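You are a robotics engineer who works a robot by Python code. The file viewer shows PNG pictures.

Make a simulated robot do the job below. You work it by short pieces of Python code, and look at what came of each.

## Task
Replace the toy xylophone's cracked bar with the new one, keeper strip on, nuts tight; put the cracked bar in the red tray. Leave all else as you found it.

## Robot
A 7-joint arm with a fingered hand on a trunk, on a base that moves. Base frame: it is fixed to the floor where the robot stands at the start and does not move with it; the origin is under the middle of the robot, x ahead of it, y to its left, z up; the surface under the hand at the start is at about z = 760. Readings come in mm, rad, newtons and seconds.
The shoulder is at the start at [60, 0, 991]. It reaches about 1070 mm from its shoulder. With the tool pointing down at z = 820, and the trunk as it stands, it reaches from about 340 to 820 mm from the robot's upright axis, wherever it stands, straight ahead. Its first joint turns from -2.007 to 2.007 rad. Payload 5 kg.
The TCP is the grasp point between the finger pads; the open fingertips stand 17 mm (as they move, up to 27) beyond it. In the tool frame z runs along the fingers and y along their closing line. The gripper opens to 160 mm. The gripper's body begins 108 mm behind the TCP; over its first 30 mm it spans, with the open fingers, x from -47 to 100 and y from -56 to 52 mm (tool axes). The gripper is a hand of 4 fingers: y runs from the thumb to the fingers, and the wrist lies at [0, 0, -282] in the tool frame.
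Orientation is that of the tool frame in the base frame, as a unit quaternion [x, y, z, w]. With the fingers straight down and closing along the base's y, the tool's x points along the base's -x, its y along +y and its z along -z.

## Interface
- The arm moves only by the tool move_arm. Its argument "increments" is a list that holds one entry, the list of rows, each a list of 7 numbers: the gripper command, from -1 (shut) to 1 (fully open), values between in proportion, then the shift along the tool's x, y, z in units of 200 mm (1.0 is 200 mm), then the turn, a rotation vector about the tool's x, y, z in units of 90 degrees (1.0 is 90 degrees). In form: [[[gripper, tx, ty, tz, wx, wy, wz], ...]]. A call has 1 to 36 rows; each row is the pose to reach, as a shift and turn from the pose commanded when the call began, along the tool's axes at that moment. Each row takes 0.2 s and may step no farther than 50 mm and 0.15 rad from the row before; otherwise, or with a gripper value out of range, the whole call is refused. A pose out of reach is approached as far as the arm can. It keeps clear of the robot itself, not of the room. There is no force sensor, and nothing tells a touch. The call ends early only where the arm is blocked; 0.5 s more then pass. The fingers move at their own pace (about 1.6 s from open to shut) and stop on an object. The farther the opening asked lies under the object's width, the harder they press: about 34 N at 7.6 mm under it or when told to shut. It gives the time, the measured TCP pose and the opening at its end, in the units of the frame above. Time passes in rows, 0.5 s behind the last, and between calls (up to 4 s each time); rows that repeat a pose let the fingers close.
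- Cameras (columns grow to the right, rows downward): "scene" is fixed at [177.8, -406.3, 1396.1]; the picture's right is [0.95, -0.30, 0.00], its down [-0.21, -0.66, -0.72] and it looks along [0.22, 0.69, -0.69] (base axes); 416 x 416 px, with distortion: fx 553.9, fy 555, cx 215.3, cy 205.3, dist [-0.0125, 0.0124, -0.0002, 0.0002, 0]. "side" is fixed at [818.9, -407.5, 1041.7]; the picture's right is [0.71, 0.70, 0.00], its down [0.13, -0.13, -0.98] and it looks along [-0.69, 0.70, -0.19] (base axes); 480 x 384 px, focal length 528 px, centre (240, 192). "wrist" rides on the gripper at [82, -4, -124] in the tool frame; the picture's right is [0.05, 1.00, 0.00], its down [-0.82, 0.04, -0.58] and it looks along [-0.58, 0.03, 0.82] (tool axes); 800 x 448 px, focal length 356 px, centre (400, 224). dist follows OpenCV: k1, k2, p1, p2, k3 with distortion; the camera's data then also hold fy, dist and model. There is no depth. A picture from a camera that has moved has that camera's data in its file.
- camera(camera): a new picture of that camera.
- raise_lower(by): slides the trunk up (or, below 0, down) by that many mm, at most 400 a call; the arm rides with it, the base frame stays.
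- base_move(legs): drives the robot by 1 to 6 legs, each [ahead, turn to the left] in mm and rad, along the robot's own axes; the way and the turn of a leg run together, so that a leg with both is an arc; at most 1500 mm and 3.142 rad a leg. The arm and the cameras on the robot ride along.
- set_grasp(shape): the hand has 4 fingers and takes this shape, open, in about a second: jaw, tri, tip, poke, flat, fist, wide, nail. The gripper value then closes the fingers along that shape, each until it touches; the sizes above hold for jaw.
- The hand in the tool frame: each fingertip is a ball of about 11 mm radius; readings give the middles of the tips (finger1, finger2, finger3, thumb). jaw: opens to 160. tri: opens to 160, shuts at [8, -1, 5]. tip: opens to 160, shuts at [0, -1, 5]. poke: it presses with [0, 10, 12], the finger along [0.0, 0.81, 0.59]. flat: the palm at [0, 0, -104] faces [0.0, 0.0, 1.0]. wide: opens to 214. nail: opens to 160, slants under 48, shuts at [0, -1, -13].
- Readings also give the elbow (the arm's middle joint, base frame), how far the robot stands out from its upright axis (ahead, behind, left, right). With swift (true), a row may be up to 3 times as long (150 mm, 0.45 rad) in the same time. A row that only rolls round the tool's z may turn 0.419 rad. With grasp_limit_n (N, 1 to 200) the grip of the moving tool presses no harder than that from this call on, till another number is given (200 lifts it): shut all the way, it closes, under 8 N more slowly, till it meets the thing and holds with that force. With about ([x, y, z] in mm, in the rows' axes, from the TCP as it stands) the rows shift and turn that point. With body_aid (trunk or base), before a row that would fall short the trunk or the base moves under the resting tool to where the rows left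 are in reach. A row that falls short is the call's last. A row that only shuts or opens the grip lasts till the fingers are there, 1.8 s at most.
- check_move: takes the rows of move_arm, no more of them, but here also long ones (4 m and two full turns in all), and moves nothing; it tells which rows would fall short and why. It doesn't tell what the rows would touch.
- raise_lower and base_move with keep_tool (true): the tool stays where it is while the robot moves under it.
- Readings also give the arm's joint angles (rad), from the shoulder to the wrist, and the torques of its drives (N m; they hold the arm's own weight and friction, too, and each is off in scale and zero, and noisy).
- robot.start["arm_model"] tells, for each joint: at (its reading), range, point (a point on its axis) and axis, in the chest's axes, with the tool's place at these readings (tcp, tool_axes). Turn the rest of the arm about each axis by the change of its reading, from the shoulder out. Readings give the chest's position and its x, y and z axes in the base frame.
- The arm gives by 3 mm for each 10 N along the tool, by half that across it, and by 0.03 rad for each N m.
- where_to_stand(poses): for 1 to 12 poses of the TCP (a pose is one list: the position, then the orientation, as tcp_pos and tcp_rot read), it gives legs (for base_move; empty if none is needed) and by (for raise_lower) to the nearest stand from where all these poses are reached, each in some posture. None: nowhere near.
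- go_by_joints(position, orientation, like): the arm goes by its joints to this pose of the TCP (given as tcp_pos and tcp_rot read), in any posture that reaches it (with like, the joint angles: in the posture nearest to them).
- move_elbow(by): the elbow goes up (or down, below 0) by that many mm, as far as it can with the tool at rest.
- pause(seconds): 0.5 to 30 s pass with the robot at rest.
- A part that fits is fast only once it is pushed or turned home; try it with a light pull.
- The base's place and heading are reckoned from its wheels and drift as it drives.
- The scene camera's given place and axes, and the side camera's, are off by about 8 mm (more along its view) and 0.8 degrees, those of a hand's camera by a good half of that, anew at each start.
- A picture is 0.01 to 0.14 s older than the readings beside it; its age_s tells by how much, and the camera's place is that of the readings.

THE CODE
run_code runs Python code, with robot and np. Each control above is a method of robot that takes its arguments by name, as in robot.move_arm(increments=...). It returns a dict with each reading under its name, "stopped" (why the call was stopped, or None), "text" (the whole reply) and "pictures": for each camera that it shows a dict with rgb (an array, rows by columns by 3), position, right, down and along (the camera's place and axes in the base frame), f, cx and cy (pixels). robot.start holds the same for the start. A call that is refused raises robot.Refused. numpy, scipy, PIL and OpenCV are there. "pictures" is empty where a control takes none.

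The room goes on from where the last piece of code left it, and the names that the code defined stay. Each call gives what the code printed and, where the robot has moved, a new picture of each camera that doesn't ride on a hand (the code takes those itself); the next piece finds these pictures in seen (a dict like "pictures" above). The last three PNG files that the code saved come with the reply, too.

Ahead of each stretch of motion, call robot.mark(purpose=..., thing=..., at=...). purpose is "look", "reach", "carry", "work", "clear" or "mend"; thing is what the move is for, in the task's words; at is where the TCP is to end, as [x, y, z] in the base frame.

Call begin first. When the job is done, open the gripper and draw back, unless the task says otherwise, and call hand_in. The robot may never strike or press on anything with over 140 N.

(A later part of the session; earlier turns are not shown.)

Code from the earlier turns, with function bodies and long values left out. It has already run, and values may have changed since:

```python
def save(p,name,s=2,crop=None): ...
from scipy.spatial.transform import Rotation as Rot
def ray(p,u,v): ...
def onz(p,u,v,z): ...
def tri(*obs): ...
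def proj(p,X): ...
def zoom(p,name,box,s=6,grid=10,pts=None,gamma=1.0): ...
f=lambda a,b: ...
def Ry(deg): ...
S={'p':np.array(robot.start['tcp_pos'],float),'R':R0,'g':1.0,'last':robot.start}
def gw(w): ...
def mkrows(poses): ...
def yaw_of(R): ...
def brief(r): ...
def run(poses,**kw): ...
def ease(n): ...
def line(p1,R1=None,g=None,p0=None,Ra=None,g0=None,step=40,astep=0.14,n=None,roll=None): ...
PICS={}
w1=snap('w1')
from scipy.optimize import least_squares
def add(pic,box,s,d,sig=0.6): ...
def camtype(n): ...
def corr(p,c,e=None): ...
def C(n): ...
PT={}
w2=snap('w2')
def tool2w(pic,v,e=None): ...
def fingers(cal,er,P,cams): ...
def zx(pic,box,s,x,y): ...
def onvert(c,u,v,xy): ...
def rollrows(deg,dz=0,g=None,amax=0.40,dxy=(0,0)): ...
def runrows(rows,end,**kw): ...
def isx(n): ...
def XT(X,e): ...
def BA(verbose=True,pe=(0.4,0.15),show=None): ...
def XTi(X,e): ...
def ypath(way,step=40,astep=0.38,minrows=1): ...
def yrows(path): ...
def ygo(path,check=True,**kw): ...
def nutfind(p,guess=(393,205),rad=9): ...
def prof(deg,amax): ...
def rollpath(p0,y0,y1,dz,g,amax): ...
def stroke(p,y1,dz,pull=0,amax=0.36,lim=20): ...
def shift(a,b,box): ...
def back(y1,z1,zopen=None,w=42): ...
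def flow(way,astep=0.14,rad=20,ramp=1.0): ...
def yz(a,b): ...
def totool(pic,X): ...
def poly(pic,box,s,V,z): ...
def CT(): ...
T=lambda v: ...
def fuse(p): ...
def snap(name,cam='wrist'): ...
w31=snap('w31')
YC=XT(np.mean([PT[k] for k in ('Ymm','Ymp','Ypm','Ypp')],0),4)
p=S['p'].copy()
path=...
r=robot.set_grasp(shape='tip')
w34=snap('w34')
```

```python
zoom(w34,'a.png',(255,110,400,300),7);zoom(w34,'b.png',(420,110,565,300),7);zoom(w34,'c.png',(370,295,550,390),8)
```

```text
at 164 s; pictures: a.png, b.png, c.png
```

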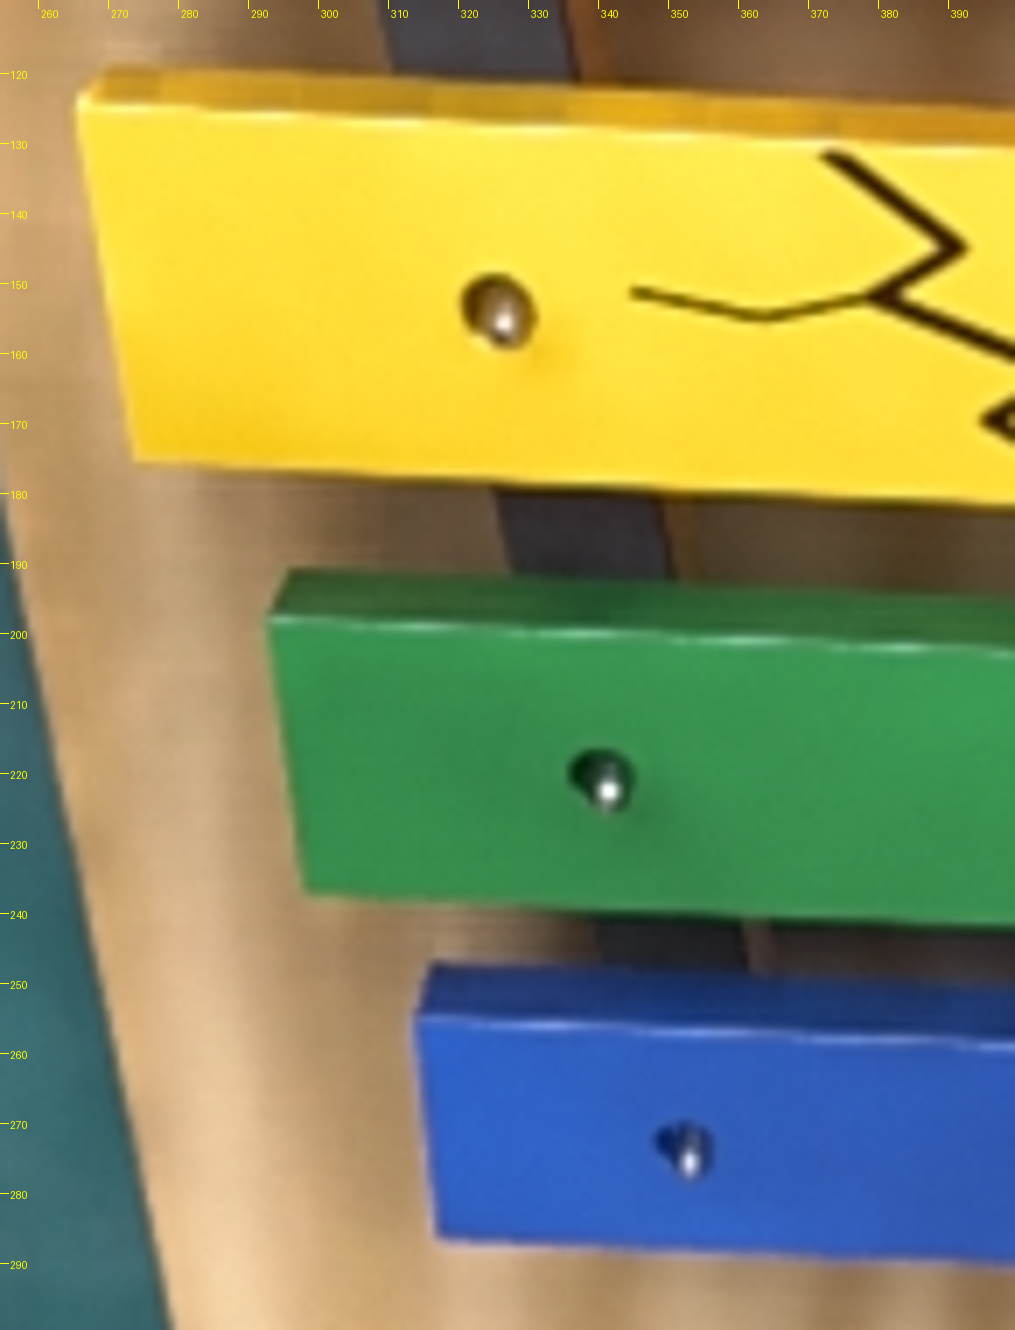

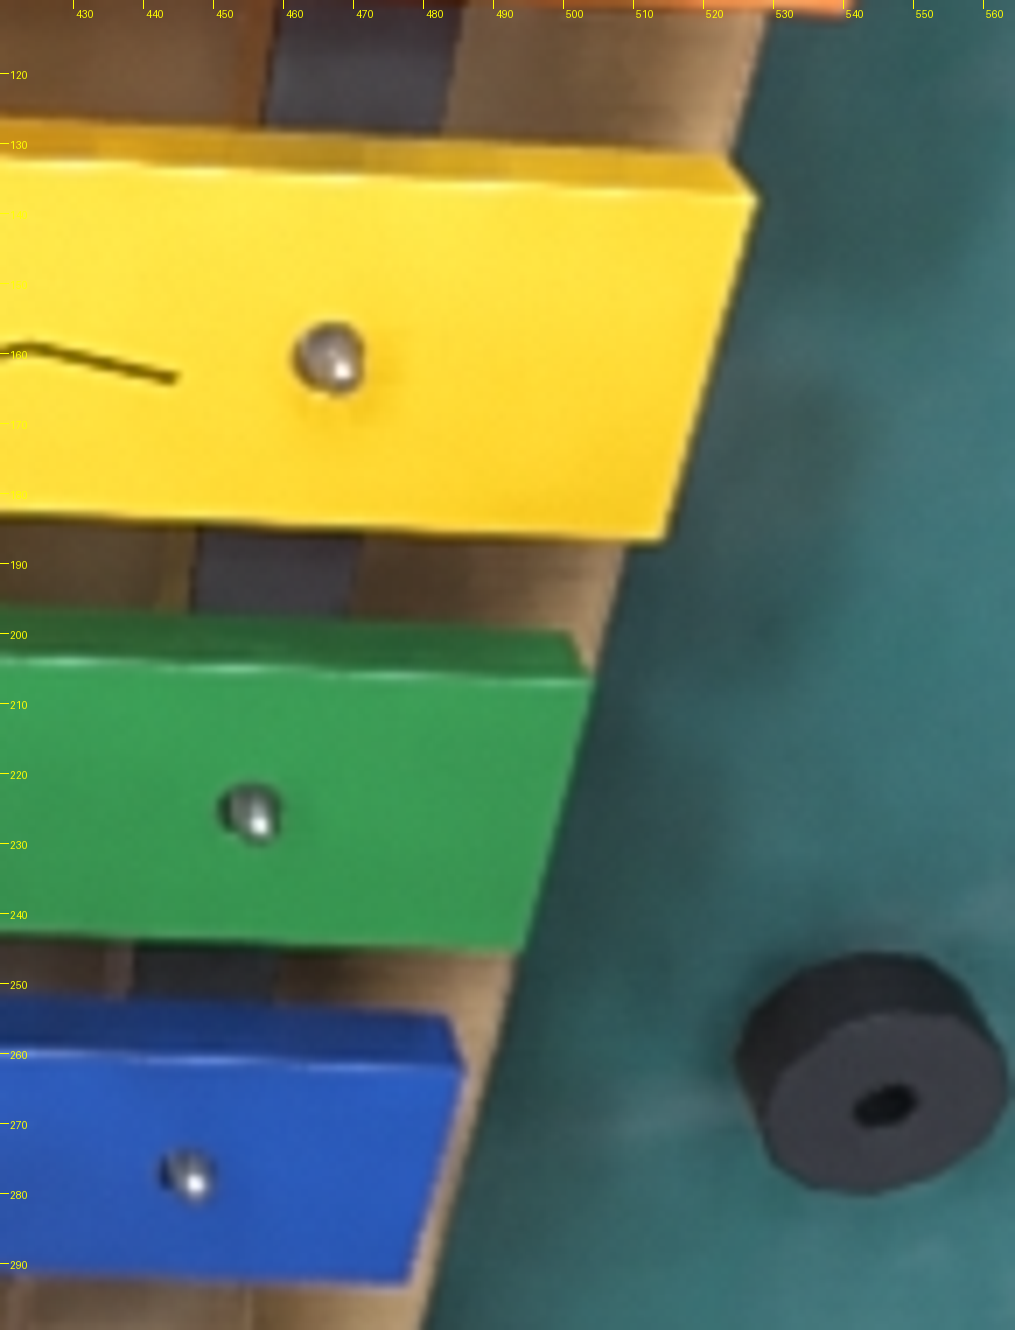

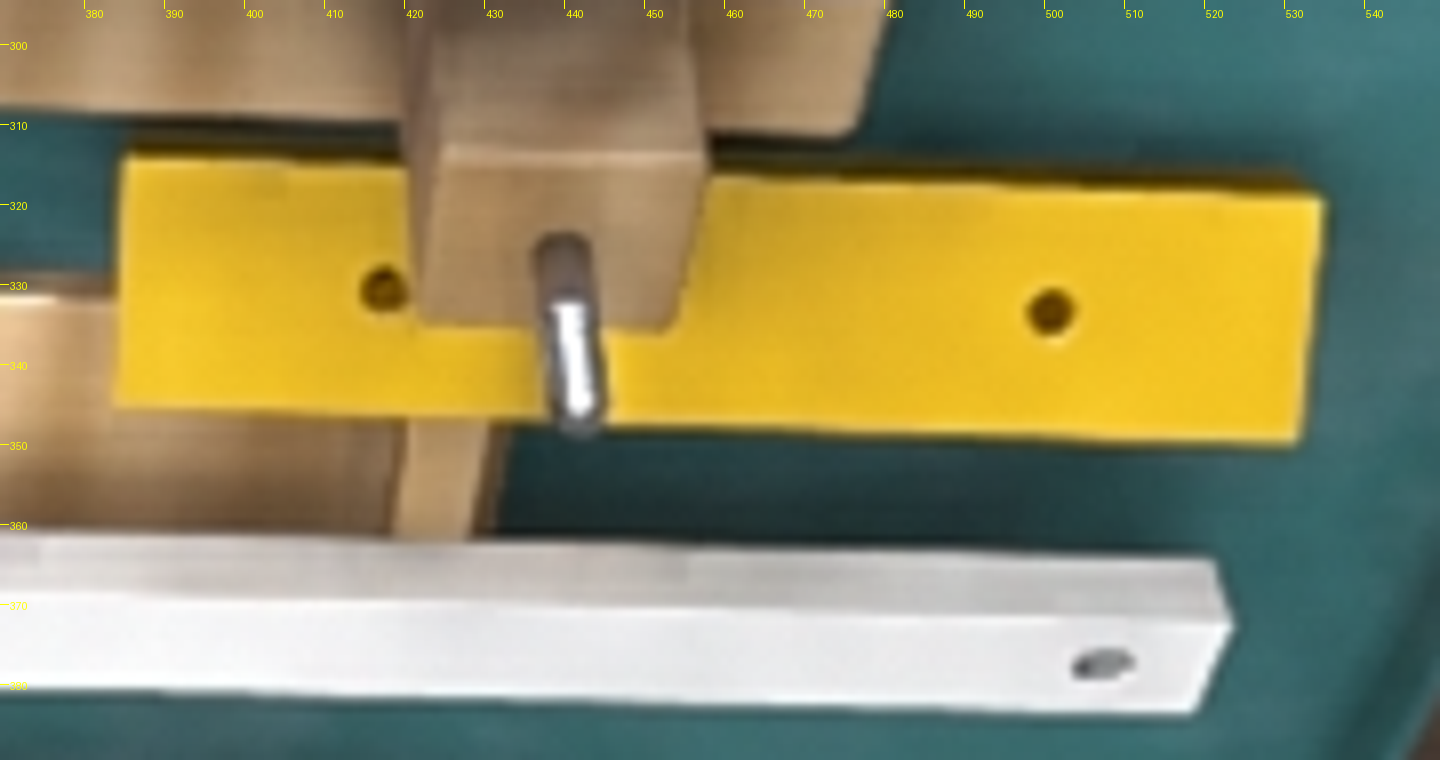

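```python
def px(box,s,d): return {k:(box[0]+x/s-.5,box[1]+y/s-.5) for k,(x,y) in d.items()}
def pnp(pic,uv,W,tilt=0.15):
    """true tool pose such that world points W project on uv"""
    p=PICS[pic];ct=CT();ks=list(uv);U=np.array([uv[k] for k in ks]);X=np.array([W[k] for k in ks])
    def res(x):
        R=Rot.from_rotvec(np.radians(x[3:]))*p['rot'];t=p['tcp']+x[:3]
        return np.r_[((proj(ct,R.inv().apply(X-t)).T-U)/0.5).ravel(),x[:3]/10,x[3:5]/tilt,x[5]/3]
    s=least_squares(res,np.zeros(6),loss='soft_l1',f_scale=2);x=s.x
    R=Rot.from_rotvec(np.radians(x[3:]))*p['rot'];t=p['tcp']+x[:3]
    print('pnp t',np.round(t,2).tolist(),'t-cmd',np.round(t-p['cp'],2).tolist(),'rot-cmd deg',np.round(np.degrees((R*p['cR'].inv()).as_rotvec()),2).tolist(),'rms px',round(float(np.sqrt((res(x)[:-6]**2).mean())*0.5),2))
    return t,R
def cam_at(t,R,rgb=None):
    ct=CT();return dict(ct,position=t+R.apply(ct['position']),right=R.apply(ct['right']),down=R.apply(ct['down']),along=R.apply(ct['along']),rgb=rgb)
dA=dict(Ymp=(76,100),Ymm=(134,462),Gmp=(268,618),Gmm=(303,894),Bmp=(413,1015),Bmm=(437,1239))
dB=dict(Ypp=(760,194),Ypm=(665,541),Gpp=(593,680),Gpm=(522,951),Bpp=(466,1067),Bpm=(409,1287))
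dC=dict(Omp=(463,58),Omm=(489,194),Opp=(1118,93),Opm=(1082,224),base_mm=(560,610),base_pm=(953,624))
uv={**px((255,110),7,dA),**px((420,110),7,dB),**px((0,0),2,dC)}
W4={k:XT(v,4) for k,v in PT.items() if isx(k)}
t34,R34=pnp('w34',uv,W4)
c=cam_at(t34,R34)
Y=np.array([onz(c,*uv[k],806.2) for k in ('Ymm','Ymp','Ypm','Ypp')]);print(Y,Y.mean(0))
for k,v in {**px((255,110),7,dict(hm=(498,309))),**px((420,110),7,dict(hp=(329,358)))}.items(): print(k,onz(c,*v,806.2))
for k,v in {**px((255,110),7,dict(pm=(504,320))),**px((420,110),7,dict(pp=(340,368)))}.items(): print(k,onz(c,*v,808))
nb=px((370,295),8,dict(n_mp=(123,154),n_mm=(114,406),n_pp=(1325,198),n_pm=(1300,445),nh_m=(384,289),nh_p=(1051,312)))
for k,v in nb.items(): print(k,onz(c,*v,PT[k][2]),PT[k])
```

```text
pnp t [379.06, 17.11, 860.18] t-cmd [-1.34, 0.45, -1.82] rot-cmd deg [-0.06, 0.1, 0.1] rms px 0.47
[[311.8  -0.2 806.2]
 [311.2  29.6 806.2]
 [449.5   3.7 806.2]
 [448.6  33.7 806.2]] [380.3  16.7 806.2]
hm [341.5  15.5 806.2]
hp [418.6  17.7 806.2]
pm [342.3  15.5 808. ]
pp [419.2  17.7 808. ]
n_mp [ 382.8 -152.8  771.3] [ 383.8 -156.4  771.3]
n_mm [ 383.7 -178.   786.3] [ 384.8 -182.   786.3]
n_pp [ 521.1 -150.2  770.8] [ 521.4 -149.8  770.8]
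n_pm [ 520.9 -175.2  786. ] [ 522.6 -175.5  786. ]
nh_m [ 413.4 -164.8  778.6] [ 414.6 -167.8  778.6]
nh_p [ 490.5 -163.5  778.3] [ 491.9 -164.1  778.3]
at 164 s; pictures: none, as the robot has not moved
```

```python
path=flow([([381.6,16.3,828],88.4,gw(156),20),([381.6,16.3,810.1],88.4,gw(152),10)])
path+=[(path[-1][0],88.4,gw(132))]
r=ygo(path,grasp_limit_n=200)
w35=snap('w35');sd35=snap('sd35','side')
zoom(w35,'a.png',(0,0,800,448),2,grid=50);zoom(sd35,'b.png',(150,215,350,330),7)
```

```text
t 166.7 stop None pos [382.2, 16.3, 807.3] err [ 0.6  0.  -2.8] rot err deg [0.24, -0.08, -0.34] w 136.6
   q [1.384, 0.356, 1.552, 2.452, -0.764, 0.885, 0.305] tau [0.06, -4.85, 3.56, -6.35, -0.09, -0.04, 0.55] tips [[30.4, 110.8, -3.9], [-0.9, 74.7, 7.0], [-29.9, 113.0, -5.7], [-0.5, -79.7, 6.1]]
at 167 s; pictures: scene, side, a.png, b.png
```

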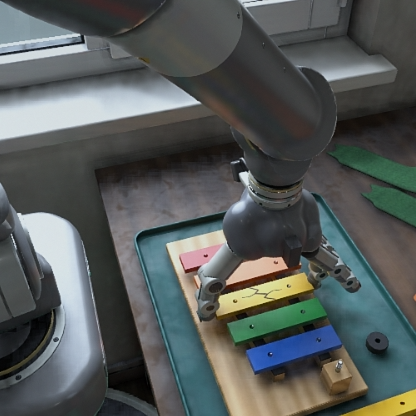

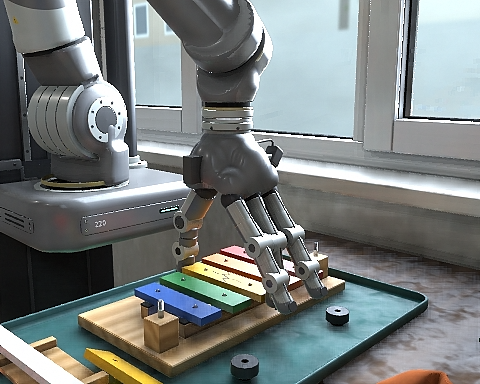

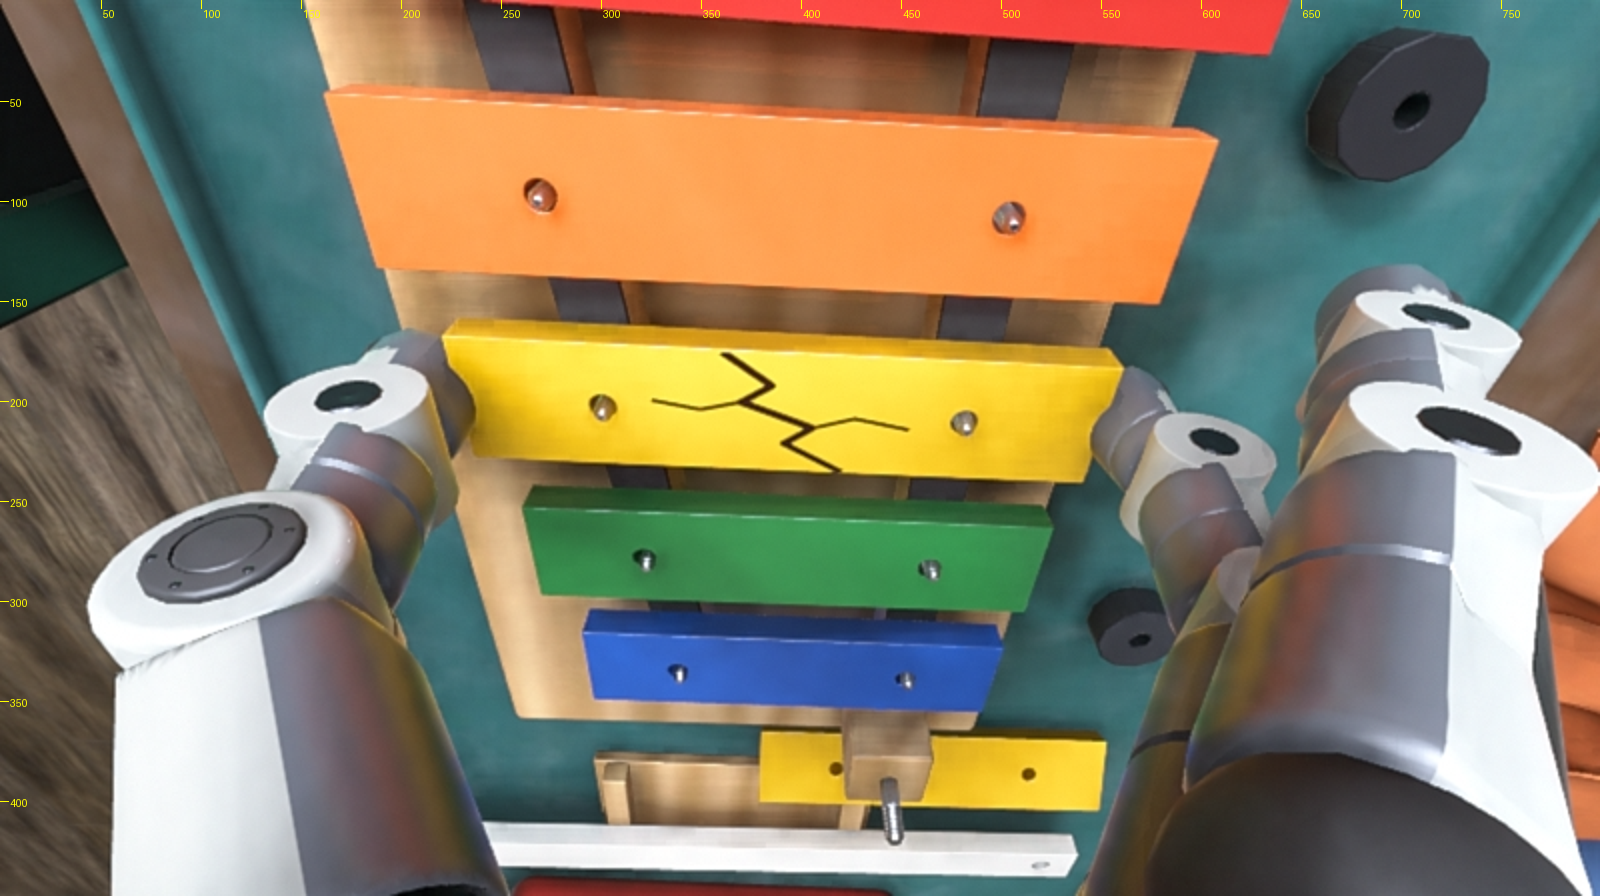

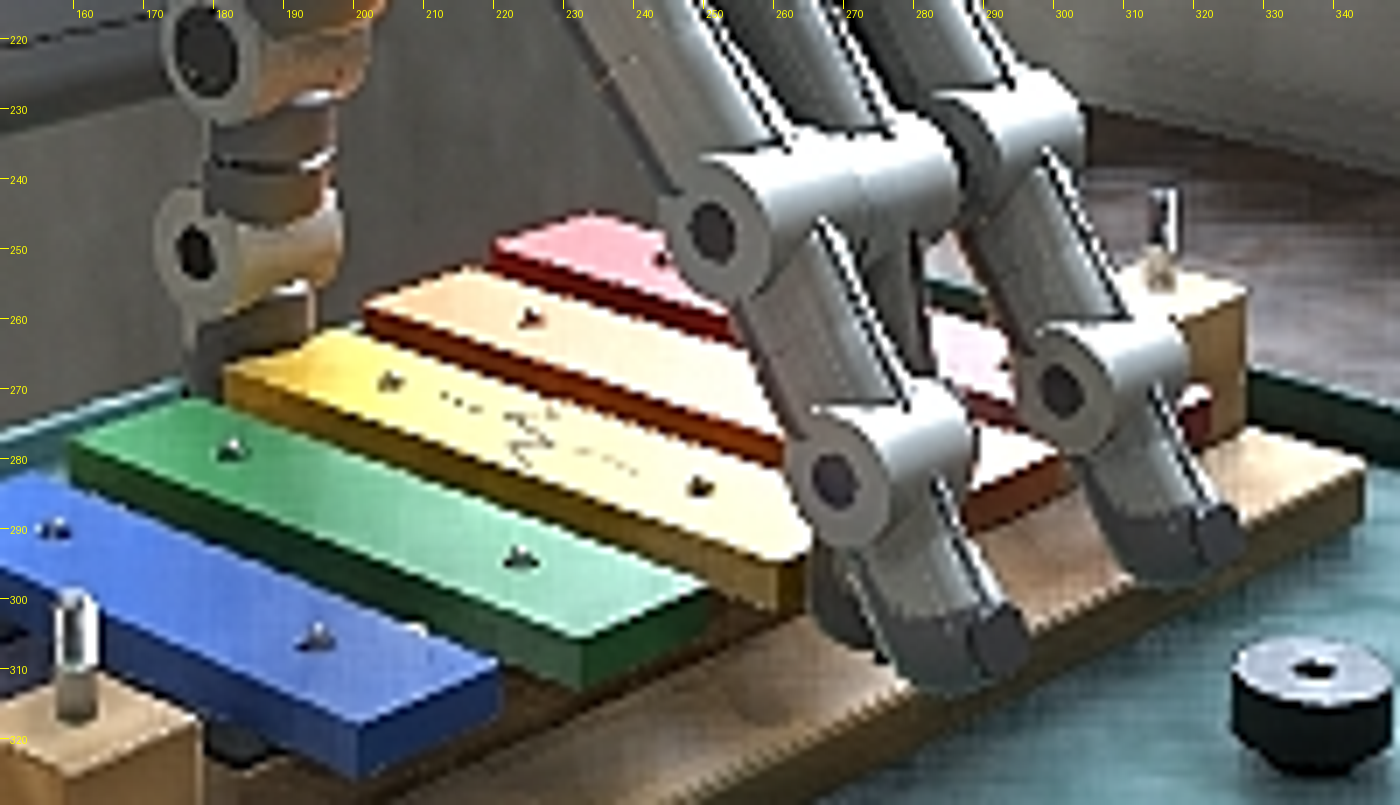

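```python
robot.mark(purpose='carry',thing='cracked bar',at=[365,-351,790])
r=ygo(flow([(S['p']+[0,0,16],None,None,4),(S['p']+[0,0,40],None,None,14)]))
w36=snap('w36');sd36=snap('sd36','side')
zoom(w36,'a.png',(0,0,800,448),2,grid=50);zoom(sd36,'b.png',(150,195,350,330),7)
```

```text
t 168.5 stop None pos [383.0, 16.7, 849.9] err [ 1.4  0.4 -0.2] rot err deg [0.08, -0.08, -0.34] w 137.7
   q [1.613, 0.372, 1.812, 2.41, -0.752, 1.031, 0.223] tau [0.04, -2.71, 3.89, -7.8, 0.02, 0.15, 0.46] tips [[29.9, 95.3, 4.1], [-0.9, 74.7, 7.0], [-29.9, 95.4, 4.4], [-0.6, -79.4, 4.7]]
at 168 s; pictures: scene, side, a.png, b.png
```

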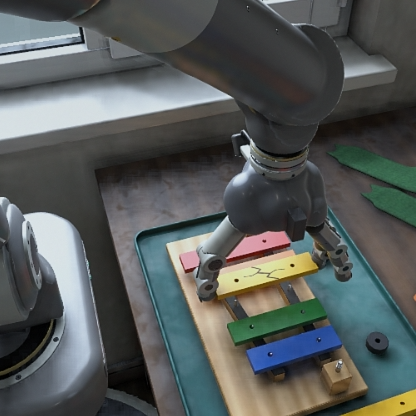

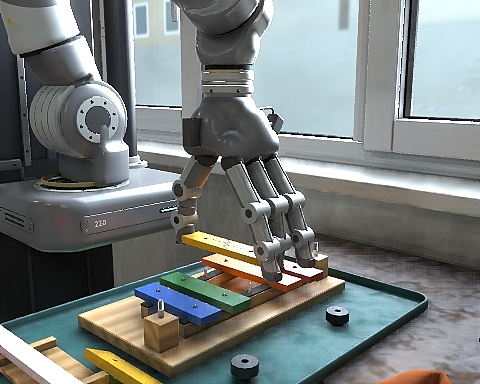

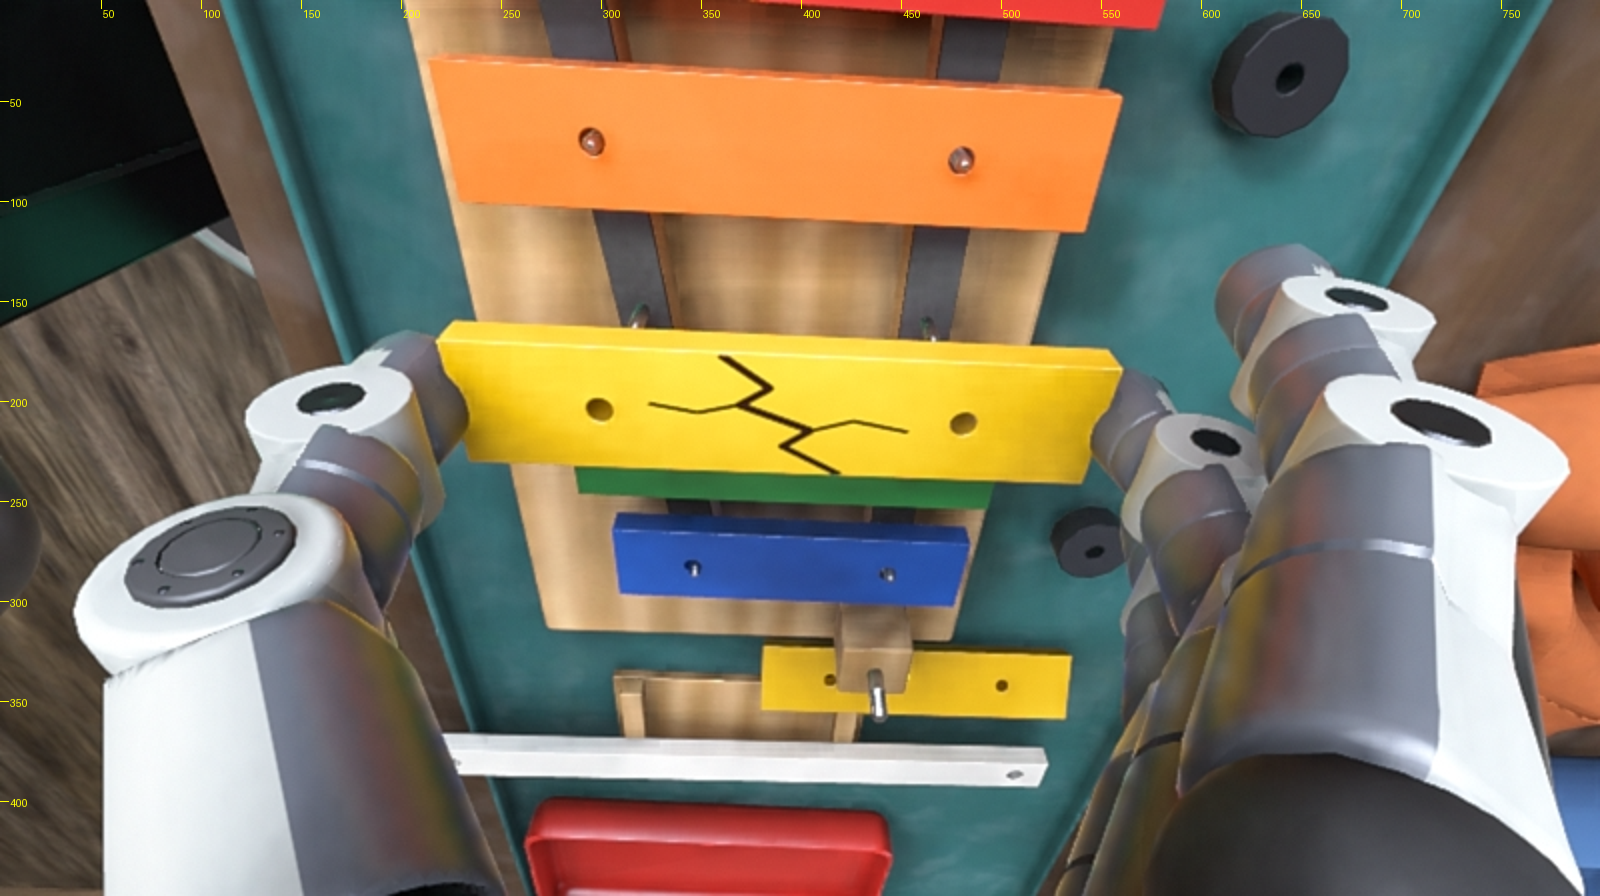

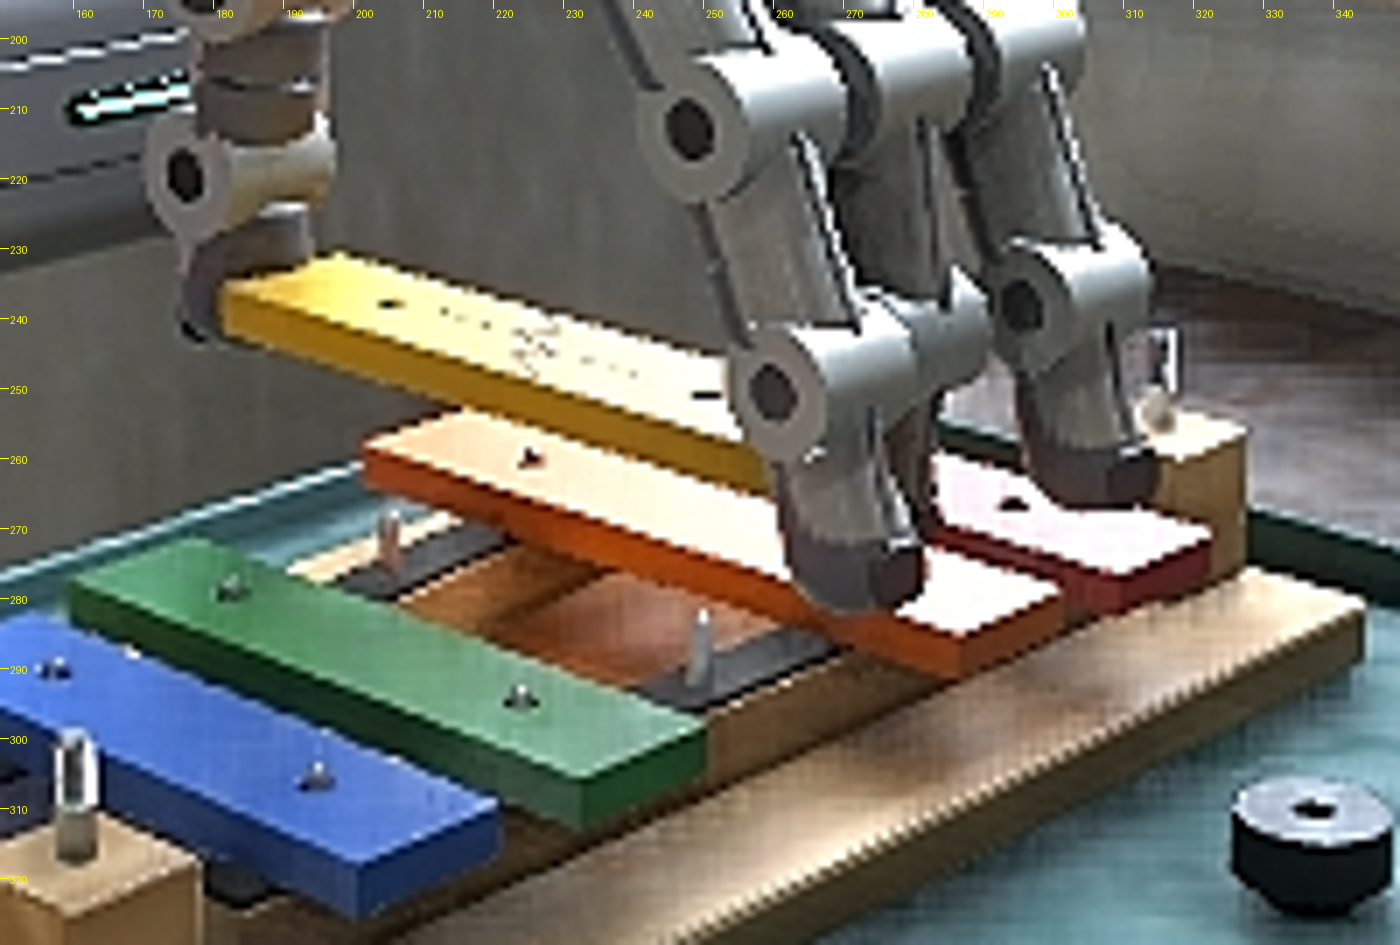

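```python
S['tilt']=np.zeros(2)
def RT(yaw,tx=0,ty=0): return Rot.from_rotvec(np.radians([tx,ty,0]))*Ry(yaw)
def flow2(way,astep=0.135,rad=20,ramp=1.0):
    """way: (pos,(yaw,tx,ty),g,step)"""
    K=[np.r_[S['p'],S['yaw'],S['tilt'],S['g']]];st=[]
    for w in way:
        k=K[-1].copy()
        if w[0] is not None:k[:3]=w[0]
        if w[1] is not None:k[3:6]=w[1]
        if w[2] is not None:k[6]=w[2]
        K.append(k);st.append(w[3] if len(w)>3 else 40)
    L=[max(np.linalg.norm((b-a)[:3]),1e-6) for a,b in zip(K,K[1:])]
    D=[];SS=[];cur=K[0]
    for i in range(len(L)):
        a,b=K[i],K[i+1]
        if i<len(L)-1:
            r_=min(rad,0.5*L[i],0.5*L[i+1]); e=b+(a-b)*r_/L[i]; f_=b+(K[i+2]-b)*r_/L[i+1]
        else: e=b
        for t in np.linspace(0,1,60)[:-1]: D.append(cur+(e-cur)*t);SS.append(st[i])
        if i<len(L)-1:
            for t in np.linspace(0,1,40)[:-1]: D.append((1-t)**2*e+2*t*(1-t)*b+t*t*f_);SS.append(st[i]*(1-t)+st[i+1]*t)
            cur=f_
    D.append(K[-1]);D=np.array(D);d=np.diff(D,axis=0)
    c=np.maximum(np.linalg.norm(d[:,:3],axis=1)/np.array(SS),np.linalg.norm(np.radians(d[:,3:6]),axis=1)/astep)+1e-9
    T=np.r_[0,np.cumsum(c)];n=int(np.ceil(T[-1]+ramp))
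    w=np.ones(n)
    if n>2 and ramp: w[0]=w[-1]=1-ramp/2
    tt=np.cumsum(w)/w.sum()*T[-1]
    Q=np.array([np.interp(tt,T,D[:,j]) for j in range(7)]).T
    return [(q[:3],q[3:6],float(np.clip(q[6],-1,1))) for q in Q]
def go2(path,dry=False,**kw):
    P=[(np.array(p,float),RT(*o),g) for p,o,g in path]
    t=robot.check_move(increments=[mkrows(P)])['text']
    if dry: print(len(P),t);return
    if not t.startswith('every row'): print(t); raise RuntimeError('not in reach')
    r=run(P,**kw);S['yaw']=path[-1][1][0];S['tilt']=np.array(path[-1][1][1:],float);print('   elbow',r['elbow']);return r
r=robot.move_elbow(by=40);S['last']=r;brief(r);print(r['elbow'])
path=flow2([([381.6,16,885],None,None,25),([372,-351,885],(90.2,0,-7),None,45),([372,-351,822],None,None,25)],rad=30)
r=go2(path)
w37=snap('w37')
zoom(w37,'a.png',(0,0,800,448),2,grid=50)
```

```text
t 169.4 stop None pos [382.8, 16.9, 849.7] err [ 1.2  0.6 -0.4] rot err deg [0.0, -0.16, -0.18] w 137.7
   q [1.758, 0.223, 1.894, 2.41, -0.548, 0.965, 0.058] tau [0.55, 1.45, 1.97, -7.93, 0.01, -0.01, 0.51] tips [[29.9, 95.3, 4.1], [-0.9, 74.7, 7.0], [-29.9, 95.4, 4.4], [-0.6, -79.4, 4.7]]
[82.4, -78.6, 1368.6]
t 172.4 stop None pos [371.4, -350.8, 821.9] err [-0.6  0.2 -0.1] rot err deg [-0.22, 0.07, 0.05] w 138.1
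   q [1.962, 1.489, 1.806, 2.089, -2.044, 1.965, -0.49] tau [0.74, -18.76, 13.66, -0.19, -0.07, -0.21, 0.55] tips [[29.9, 95.3, 4.1], [-0.9, 74.7, 7.0], [-29.9, 95.4, 4.4], [-0.6, -79.4, 4.7]]
   elbow [-52.7, -371.3, 1029.7]
at 172 s; pictures: scene, side, a.png
```

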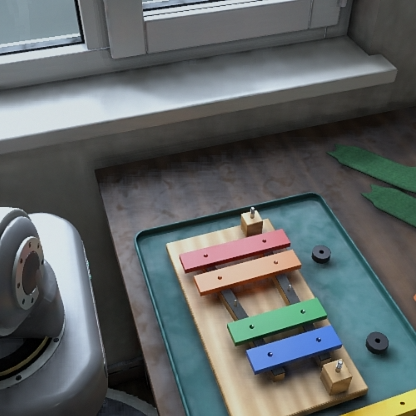

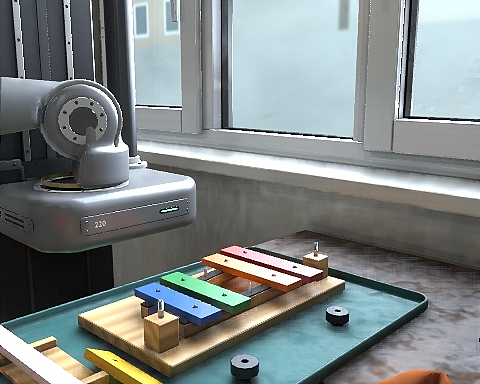

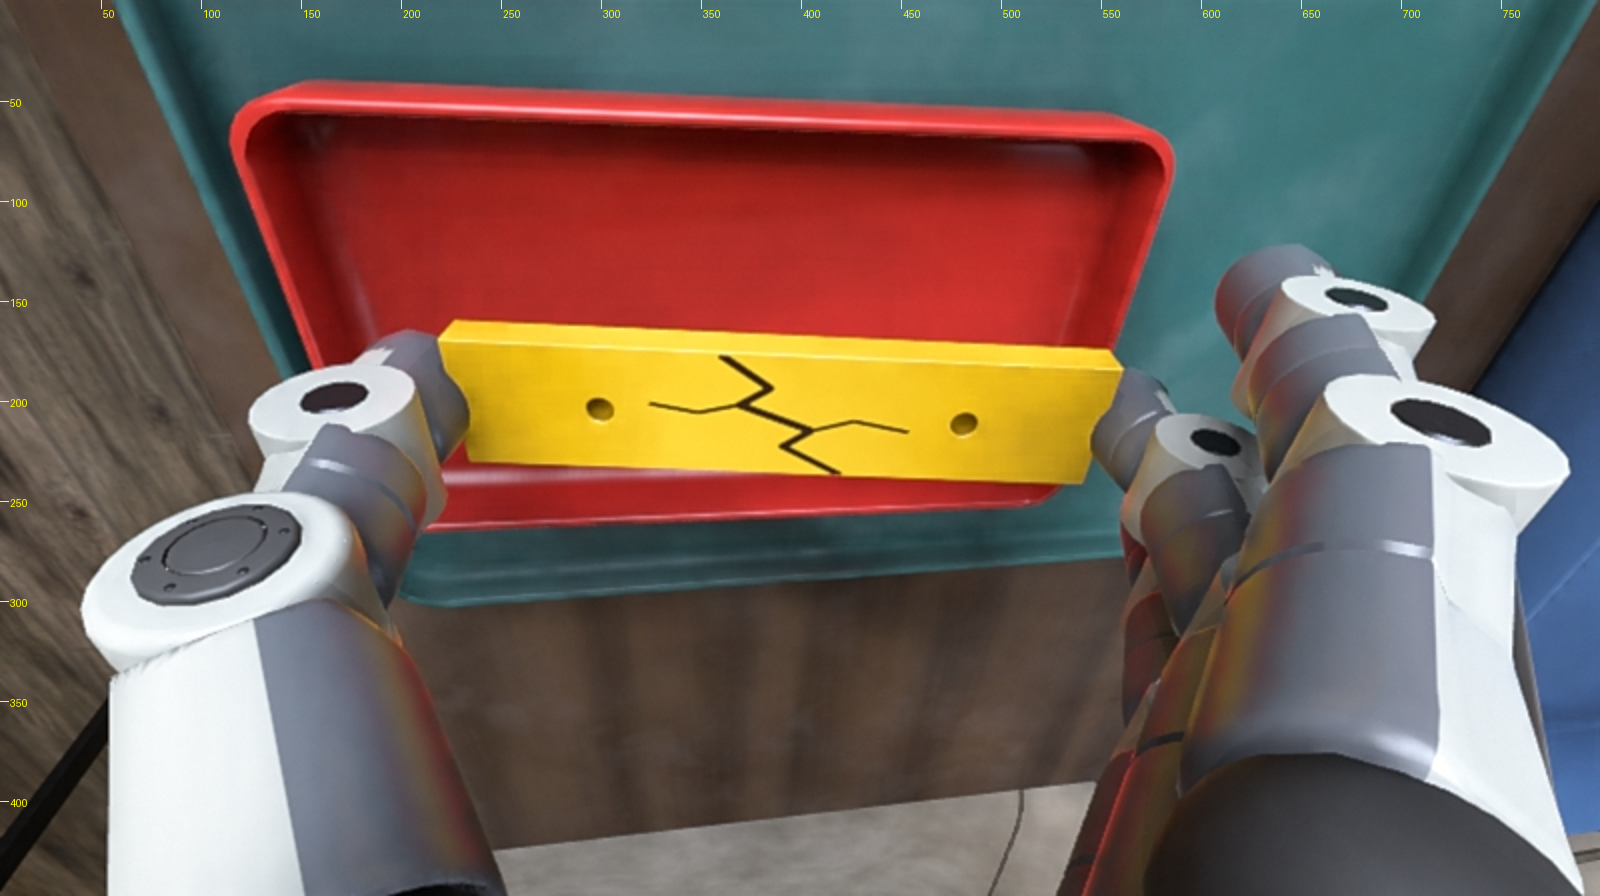

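```python
print([onz(*zx('w37',(0,0),2,*v),788) for v in [(240,170),(315,360),(1166,190),(1118,345),(330,107),(1080,133),(500,527),(950,508)]])
go2(flow2([([372,-351,795.8],None,None,9)]),dry=True)
```

```text
[array([ 265.7, -309.6,  788. ]), array([ 265.8, -351.5,  788. ]), array([ 463. , -310.8,  788. ]), array([ 464.3, -351.2,  788. ]), array([ 285.6, -297.7,  788. ]), array([ 438. , -298.9,  788. ]), array([ 296.5, -404.6,  788. ]), array([ 427.2, -405.8,  788. ])]
4 every row is in reach
fingertips at the last pose, as now bent (base frame): [[467.0, -321.0, 803.0], [447.0, -351.0, 796.0], [467.0, -381.0, 802.0], [294.0, -351.0, 781.0]]
at 172 s; pictures: scene, side
```

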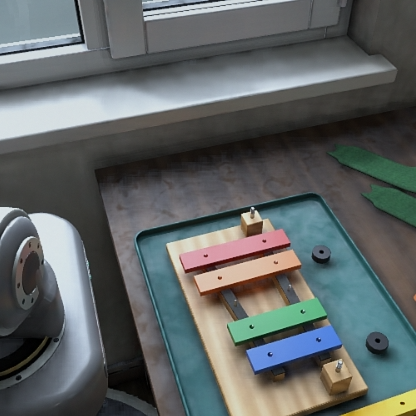

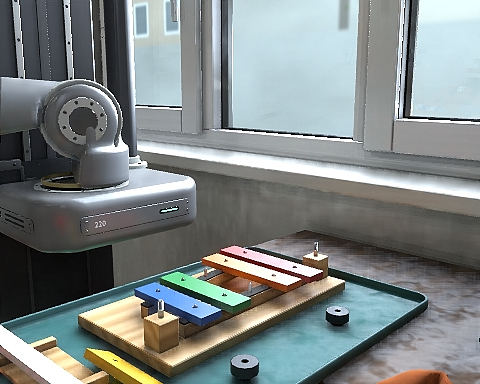

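```python
path=flow2([([371,-351,795.8],None,None,9)])
path+=[(path[-1][0],path[-1][1],gw(146))]
r=go2(path)
w38=snap('w38')
robot.mark(purpose='clear',thing='cracked bar',at=[380,-335,900])
r=go2(flow2([([371,-351,830],None,None,18),([380,-335,905],(90.2,0,0),1.0,35)]))
w39=snap('w39')
zoom(w38,'a.png',(0,0,800,448),2,grid=50);zoom(w39,'b.png',(0,0,800,448),2,grid=50)
```

```text
t 174.1 stop None pos [370.9, -351.0, 796.1] err [-0.1  0.   0.3] rot err deg [-0.06, 0.07, 0.05] w 145.8
   q [1.96, 1.555, 1.78, 2.105, -2.122, 1.983, -0.496] tau [0.3, -18.52, 12.96, 0.3, 0.07, 0.06, 0.48] tips [[29.9, 95.3, 4.1], [-0.5, 78.9, 7.5], [-29.9, 95.4, 4.4], [-0.2, -83.6, 4.8]]
   elbow [-52.9, -372.8, 1004.7]
t 175.8 stop None pos [380.6, -334.1, 903.5] err [ 0.6  0.9 -1.5] rot err deg [0.08, 0.08, -0.04] w 159.7
   q [1.84, 1.321, 1.887, 1.955, -1.99, 2.194, -0.583] tau [0.39, -18.84, 12.79, -2.18, 0.1, 0.18, 0.48] tips [[29.8, 119.4, -9.9], [-0.1, 91.0, 6.4], [-29.9, 121.6, -12.3], [0.0, -92.8, 3.3]]
   elbow [-2.5, -367.5, 1099.6]
at 176 s; pictures: scene, side, a.png, b.png
```

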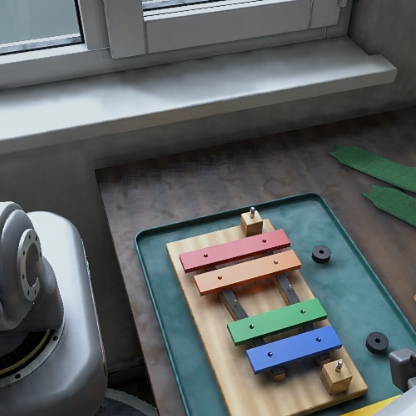

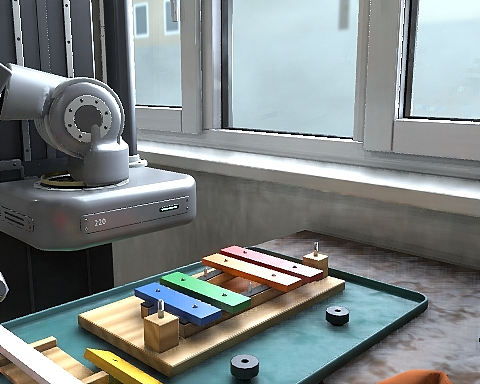

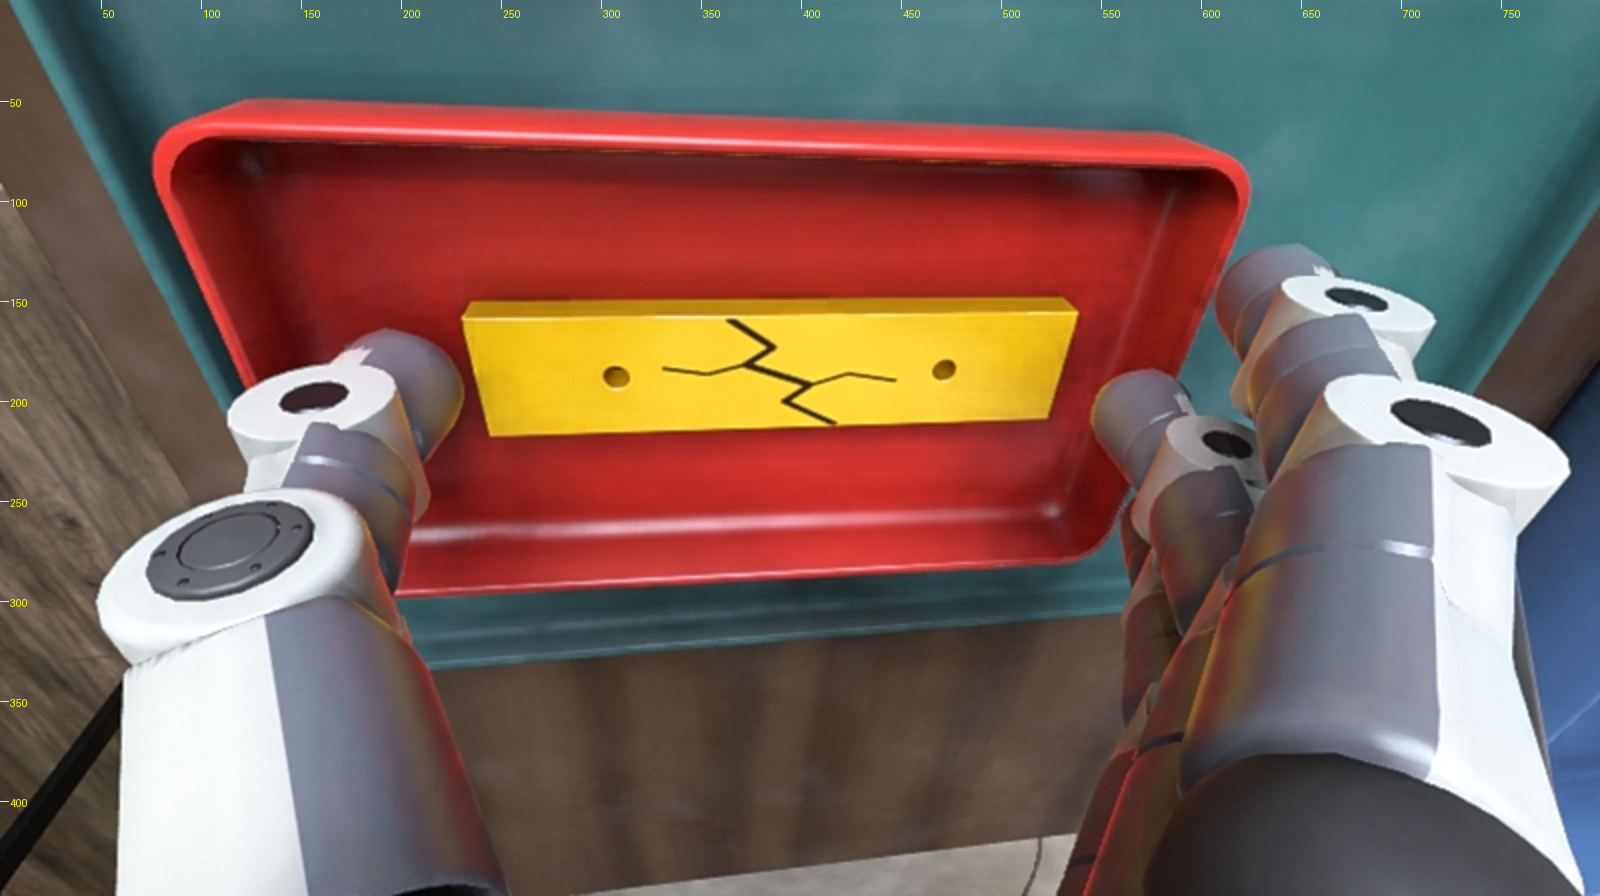

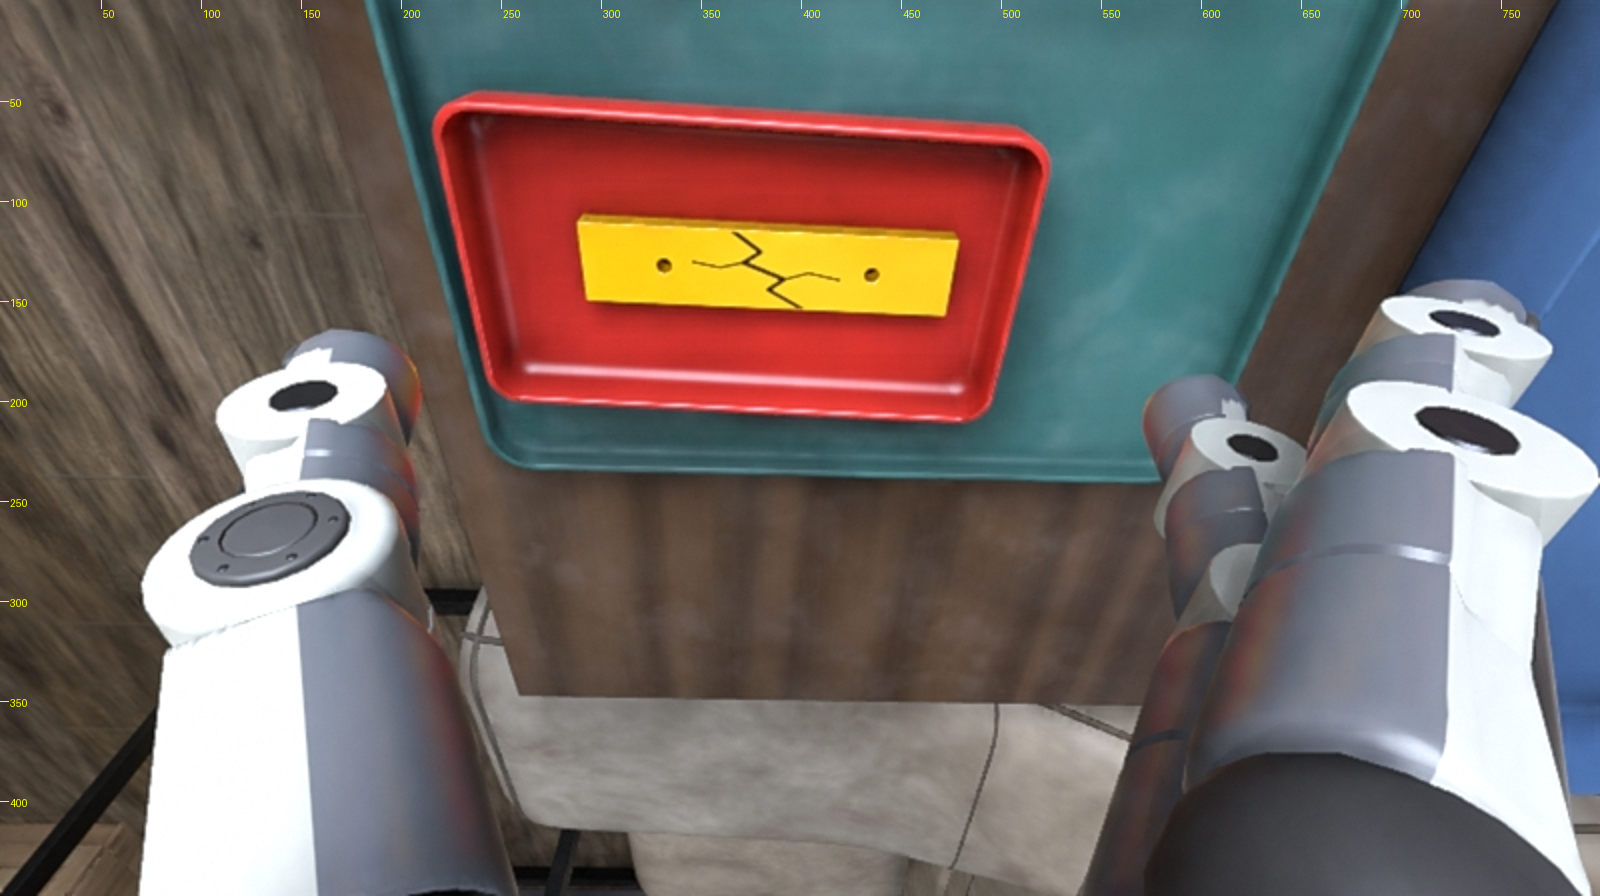

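```python
AM=robot.start['arm_model']
def fk(q,chest=np.array([0,0.3,991.1])):
    P=np.array(AM['point'],float);A=np.array(AM['axis'],float);t=np.array(AM['tcp'],float);R=Rot.from_matrix(np.array(AM['tool_axes']).T)
    P=P.copy();A=A.copy()
    for i in range(7):
        r=Rot.from_rotvec(A[i]/np.linalg.norm(A[i])*(q[i]-AM['at'][i]))
        t=P[i]+r.apply(t-P[i]);R=r*R
        if i<6: P[i+1:]=P[i]+r.apply(P[i+1:]-P[i]);A[i+1:]=r.apply(A[i+1:])
    return t+chest,R,P+chest
q0=np.array(S['last']['joint angles']);print(fk(q0)[0],S['last']['chest position'])
def ik(p,R,q3,qi):
    def res(q):
        t,r,_=fk(q);return np.r_[t-p,200*(r.inv()*R).as_rotvec(),100*(q[2]-q3)]
    return least_squares(res,qi).x
tgt=np.array([452,-150,915.])
for q3 in (0.0,0.3):
    q1=ik(tgt,Ry(89),q3,[0.4,0.1,0,2.1,-0.3,1.2,-0.7]);print(np.round(q1,2).tolist())
    for s in np.linspace(0,1,9):
        t,R,P=fk(q0+(q1-q0)*s);print('  ',t,np.round(R.apply([0,0,1]),2).tolist(),P[3])
```

```text
[ 381.  -333.1  904. ] [-0.2, 0.1, 992.3]
[0.37, 0.07, -0.0, 2.07, -0.32, 1.18, -0.71]
   [ 381.  -333.1  904. ] [-0.0, -0.0, -1.0] [  -2.7 -368.2 1098.8]
   [ 396.1 -264.4  853.4] [-0.21, 0.02, -0.98] [  69.2 -356.  1147. ]
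   [ 387.5 -215.2  817.7] [-0.38, 0.01, -0.93] [ 131.7 -324.9 1192.3]
   [ 371.9 -185.4  799. ] [-0.49, -0.02, -0.87] [ 179.4 -278.7 1234.6]
   [ 361.9 -169.7  795.9] [-0.54, -0.03, -0.84] [ 208.5 -222.6 1273.2]
   [ 364.6 -162.   805.8] [-0.52, -0.03, -0.85] [ 216.7 -162.7 1307.6]
   [ 382.6 -157.7  827.6] [-0.43, -0.03, -0.9] [ 203.7 -105.3 1336.8]
   [ 413.8 -153.9  863.1] [-0.25, -0.02, -0.97] [ 171.1  -57.  1359.5]
   [ 452. -150.  915.] [0.0, -0.0, -1.0] [ 122.5  -23.7 1374.3]
[0.65, 0.07, 0.3, 2.07, -0.35, 1.18, -0.68]
   [ 381.  -333.1  904. ] [-0.0, -0.0, -1.0] [  -2.7 -368.2 1098.8]
   [ 395.2 -272.8  865.7] [-0.17, 0.02, -0.98] [  56.3 -355.6 1148.2]
   [ 391.3 -226.7  837.3] [-0.32, 0.02, -0.95] [ 108.4 -327.8 1194.5]
   [ 381.  -195.1  820.8] [-0.42, 0.01, -0.91] [ 149.6 -287.2 1237.4]
   [ 373.8 -175.   816.1] [-0.47, 0.0, -0.88] [ 176.8 -237.4 1276.1]
   [ 376.1 -163.   822.1] [-0.45, 0.01, -0.89] [ 187.8 -182.3 1309.9]
   [ 390.8 -156.1  838.8] [-0.37, 0.01, -0.93] [ 181.6 -126.4 1338.2]
   [ 417.5 -152.3  868.5] [-0.22, 0.01, -0.98] [ 158.4  -74.4 1360. ]
   [ 452. -150.  915.] [-0.0, 0.0, -1.0] [ 119.8  -30.9 1374.2]
at 176 s; pictures: none, as the robot has not moved
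```

```python
robot.mark(purpose='reach',thing='new bar',at=[452,-169,782])
r=go2(flow2([([452,-168,905],(89,0,0),1.0,45),([452,-168,862],None,None,30)],rad=25))
r=robot.move_elbow(by=300);S['last']=r;brief(r);print(r['elbow'])
w40=snap('w40');sd40=snap('sd40','side');sc40=snap('sc40','scene')
zoom(w40,'a.png',(0,0,800,448),2,grid=50)
```

```text
t 177.7 stop None pos [454.7, -166.2, 861.0] err [ 2.7  1.8 -1. ] rot err deg [0.24, 0.25, 0.35] w 159.7
   q [1.487, 1.41, 1.876, 2.103, -2.03, 2.175, -0.106] tau [1.16, -17.42, 13.06, -1.66, 0.01, -0.01, 0.47] tips [[30.2, 125.3, -14.8], [-0.1, 91.0, 6.4], [-29.9, 119.1, -9.9], [0.0, -92.8, 3.3]]
   elbow [129.2, -378.6, 1062.5]
t 181.2 stop None pos [454.7, -166.1, 861.3] err [ 2.7  1.9 -0.7] rot err deg [0.08, 0.24, 0.27] w 159.7
   q [1.311, 0.284, 1.016, 2.105, -0.59, 1.063, -0.421] tau [1.12, -11.04, 3.38, -8.31, -0.06, 0.14, 0.54] tips [[30.2, 125.3, -14.8], [-0.1, 91.0, 6.4], [-29.7, 120.7, -11.7], [0.0, -92.8, 3.3]]
[127.9, -116.0, 1354.3]
at 181 s; pictures: scene, side, a.png
```

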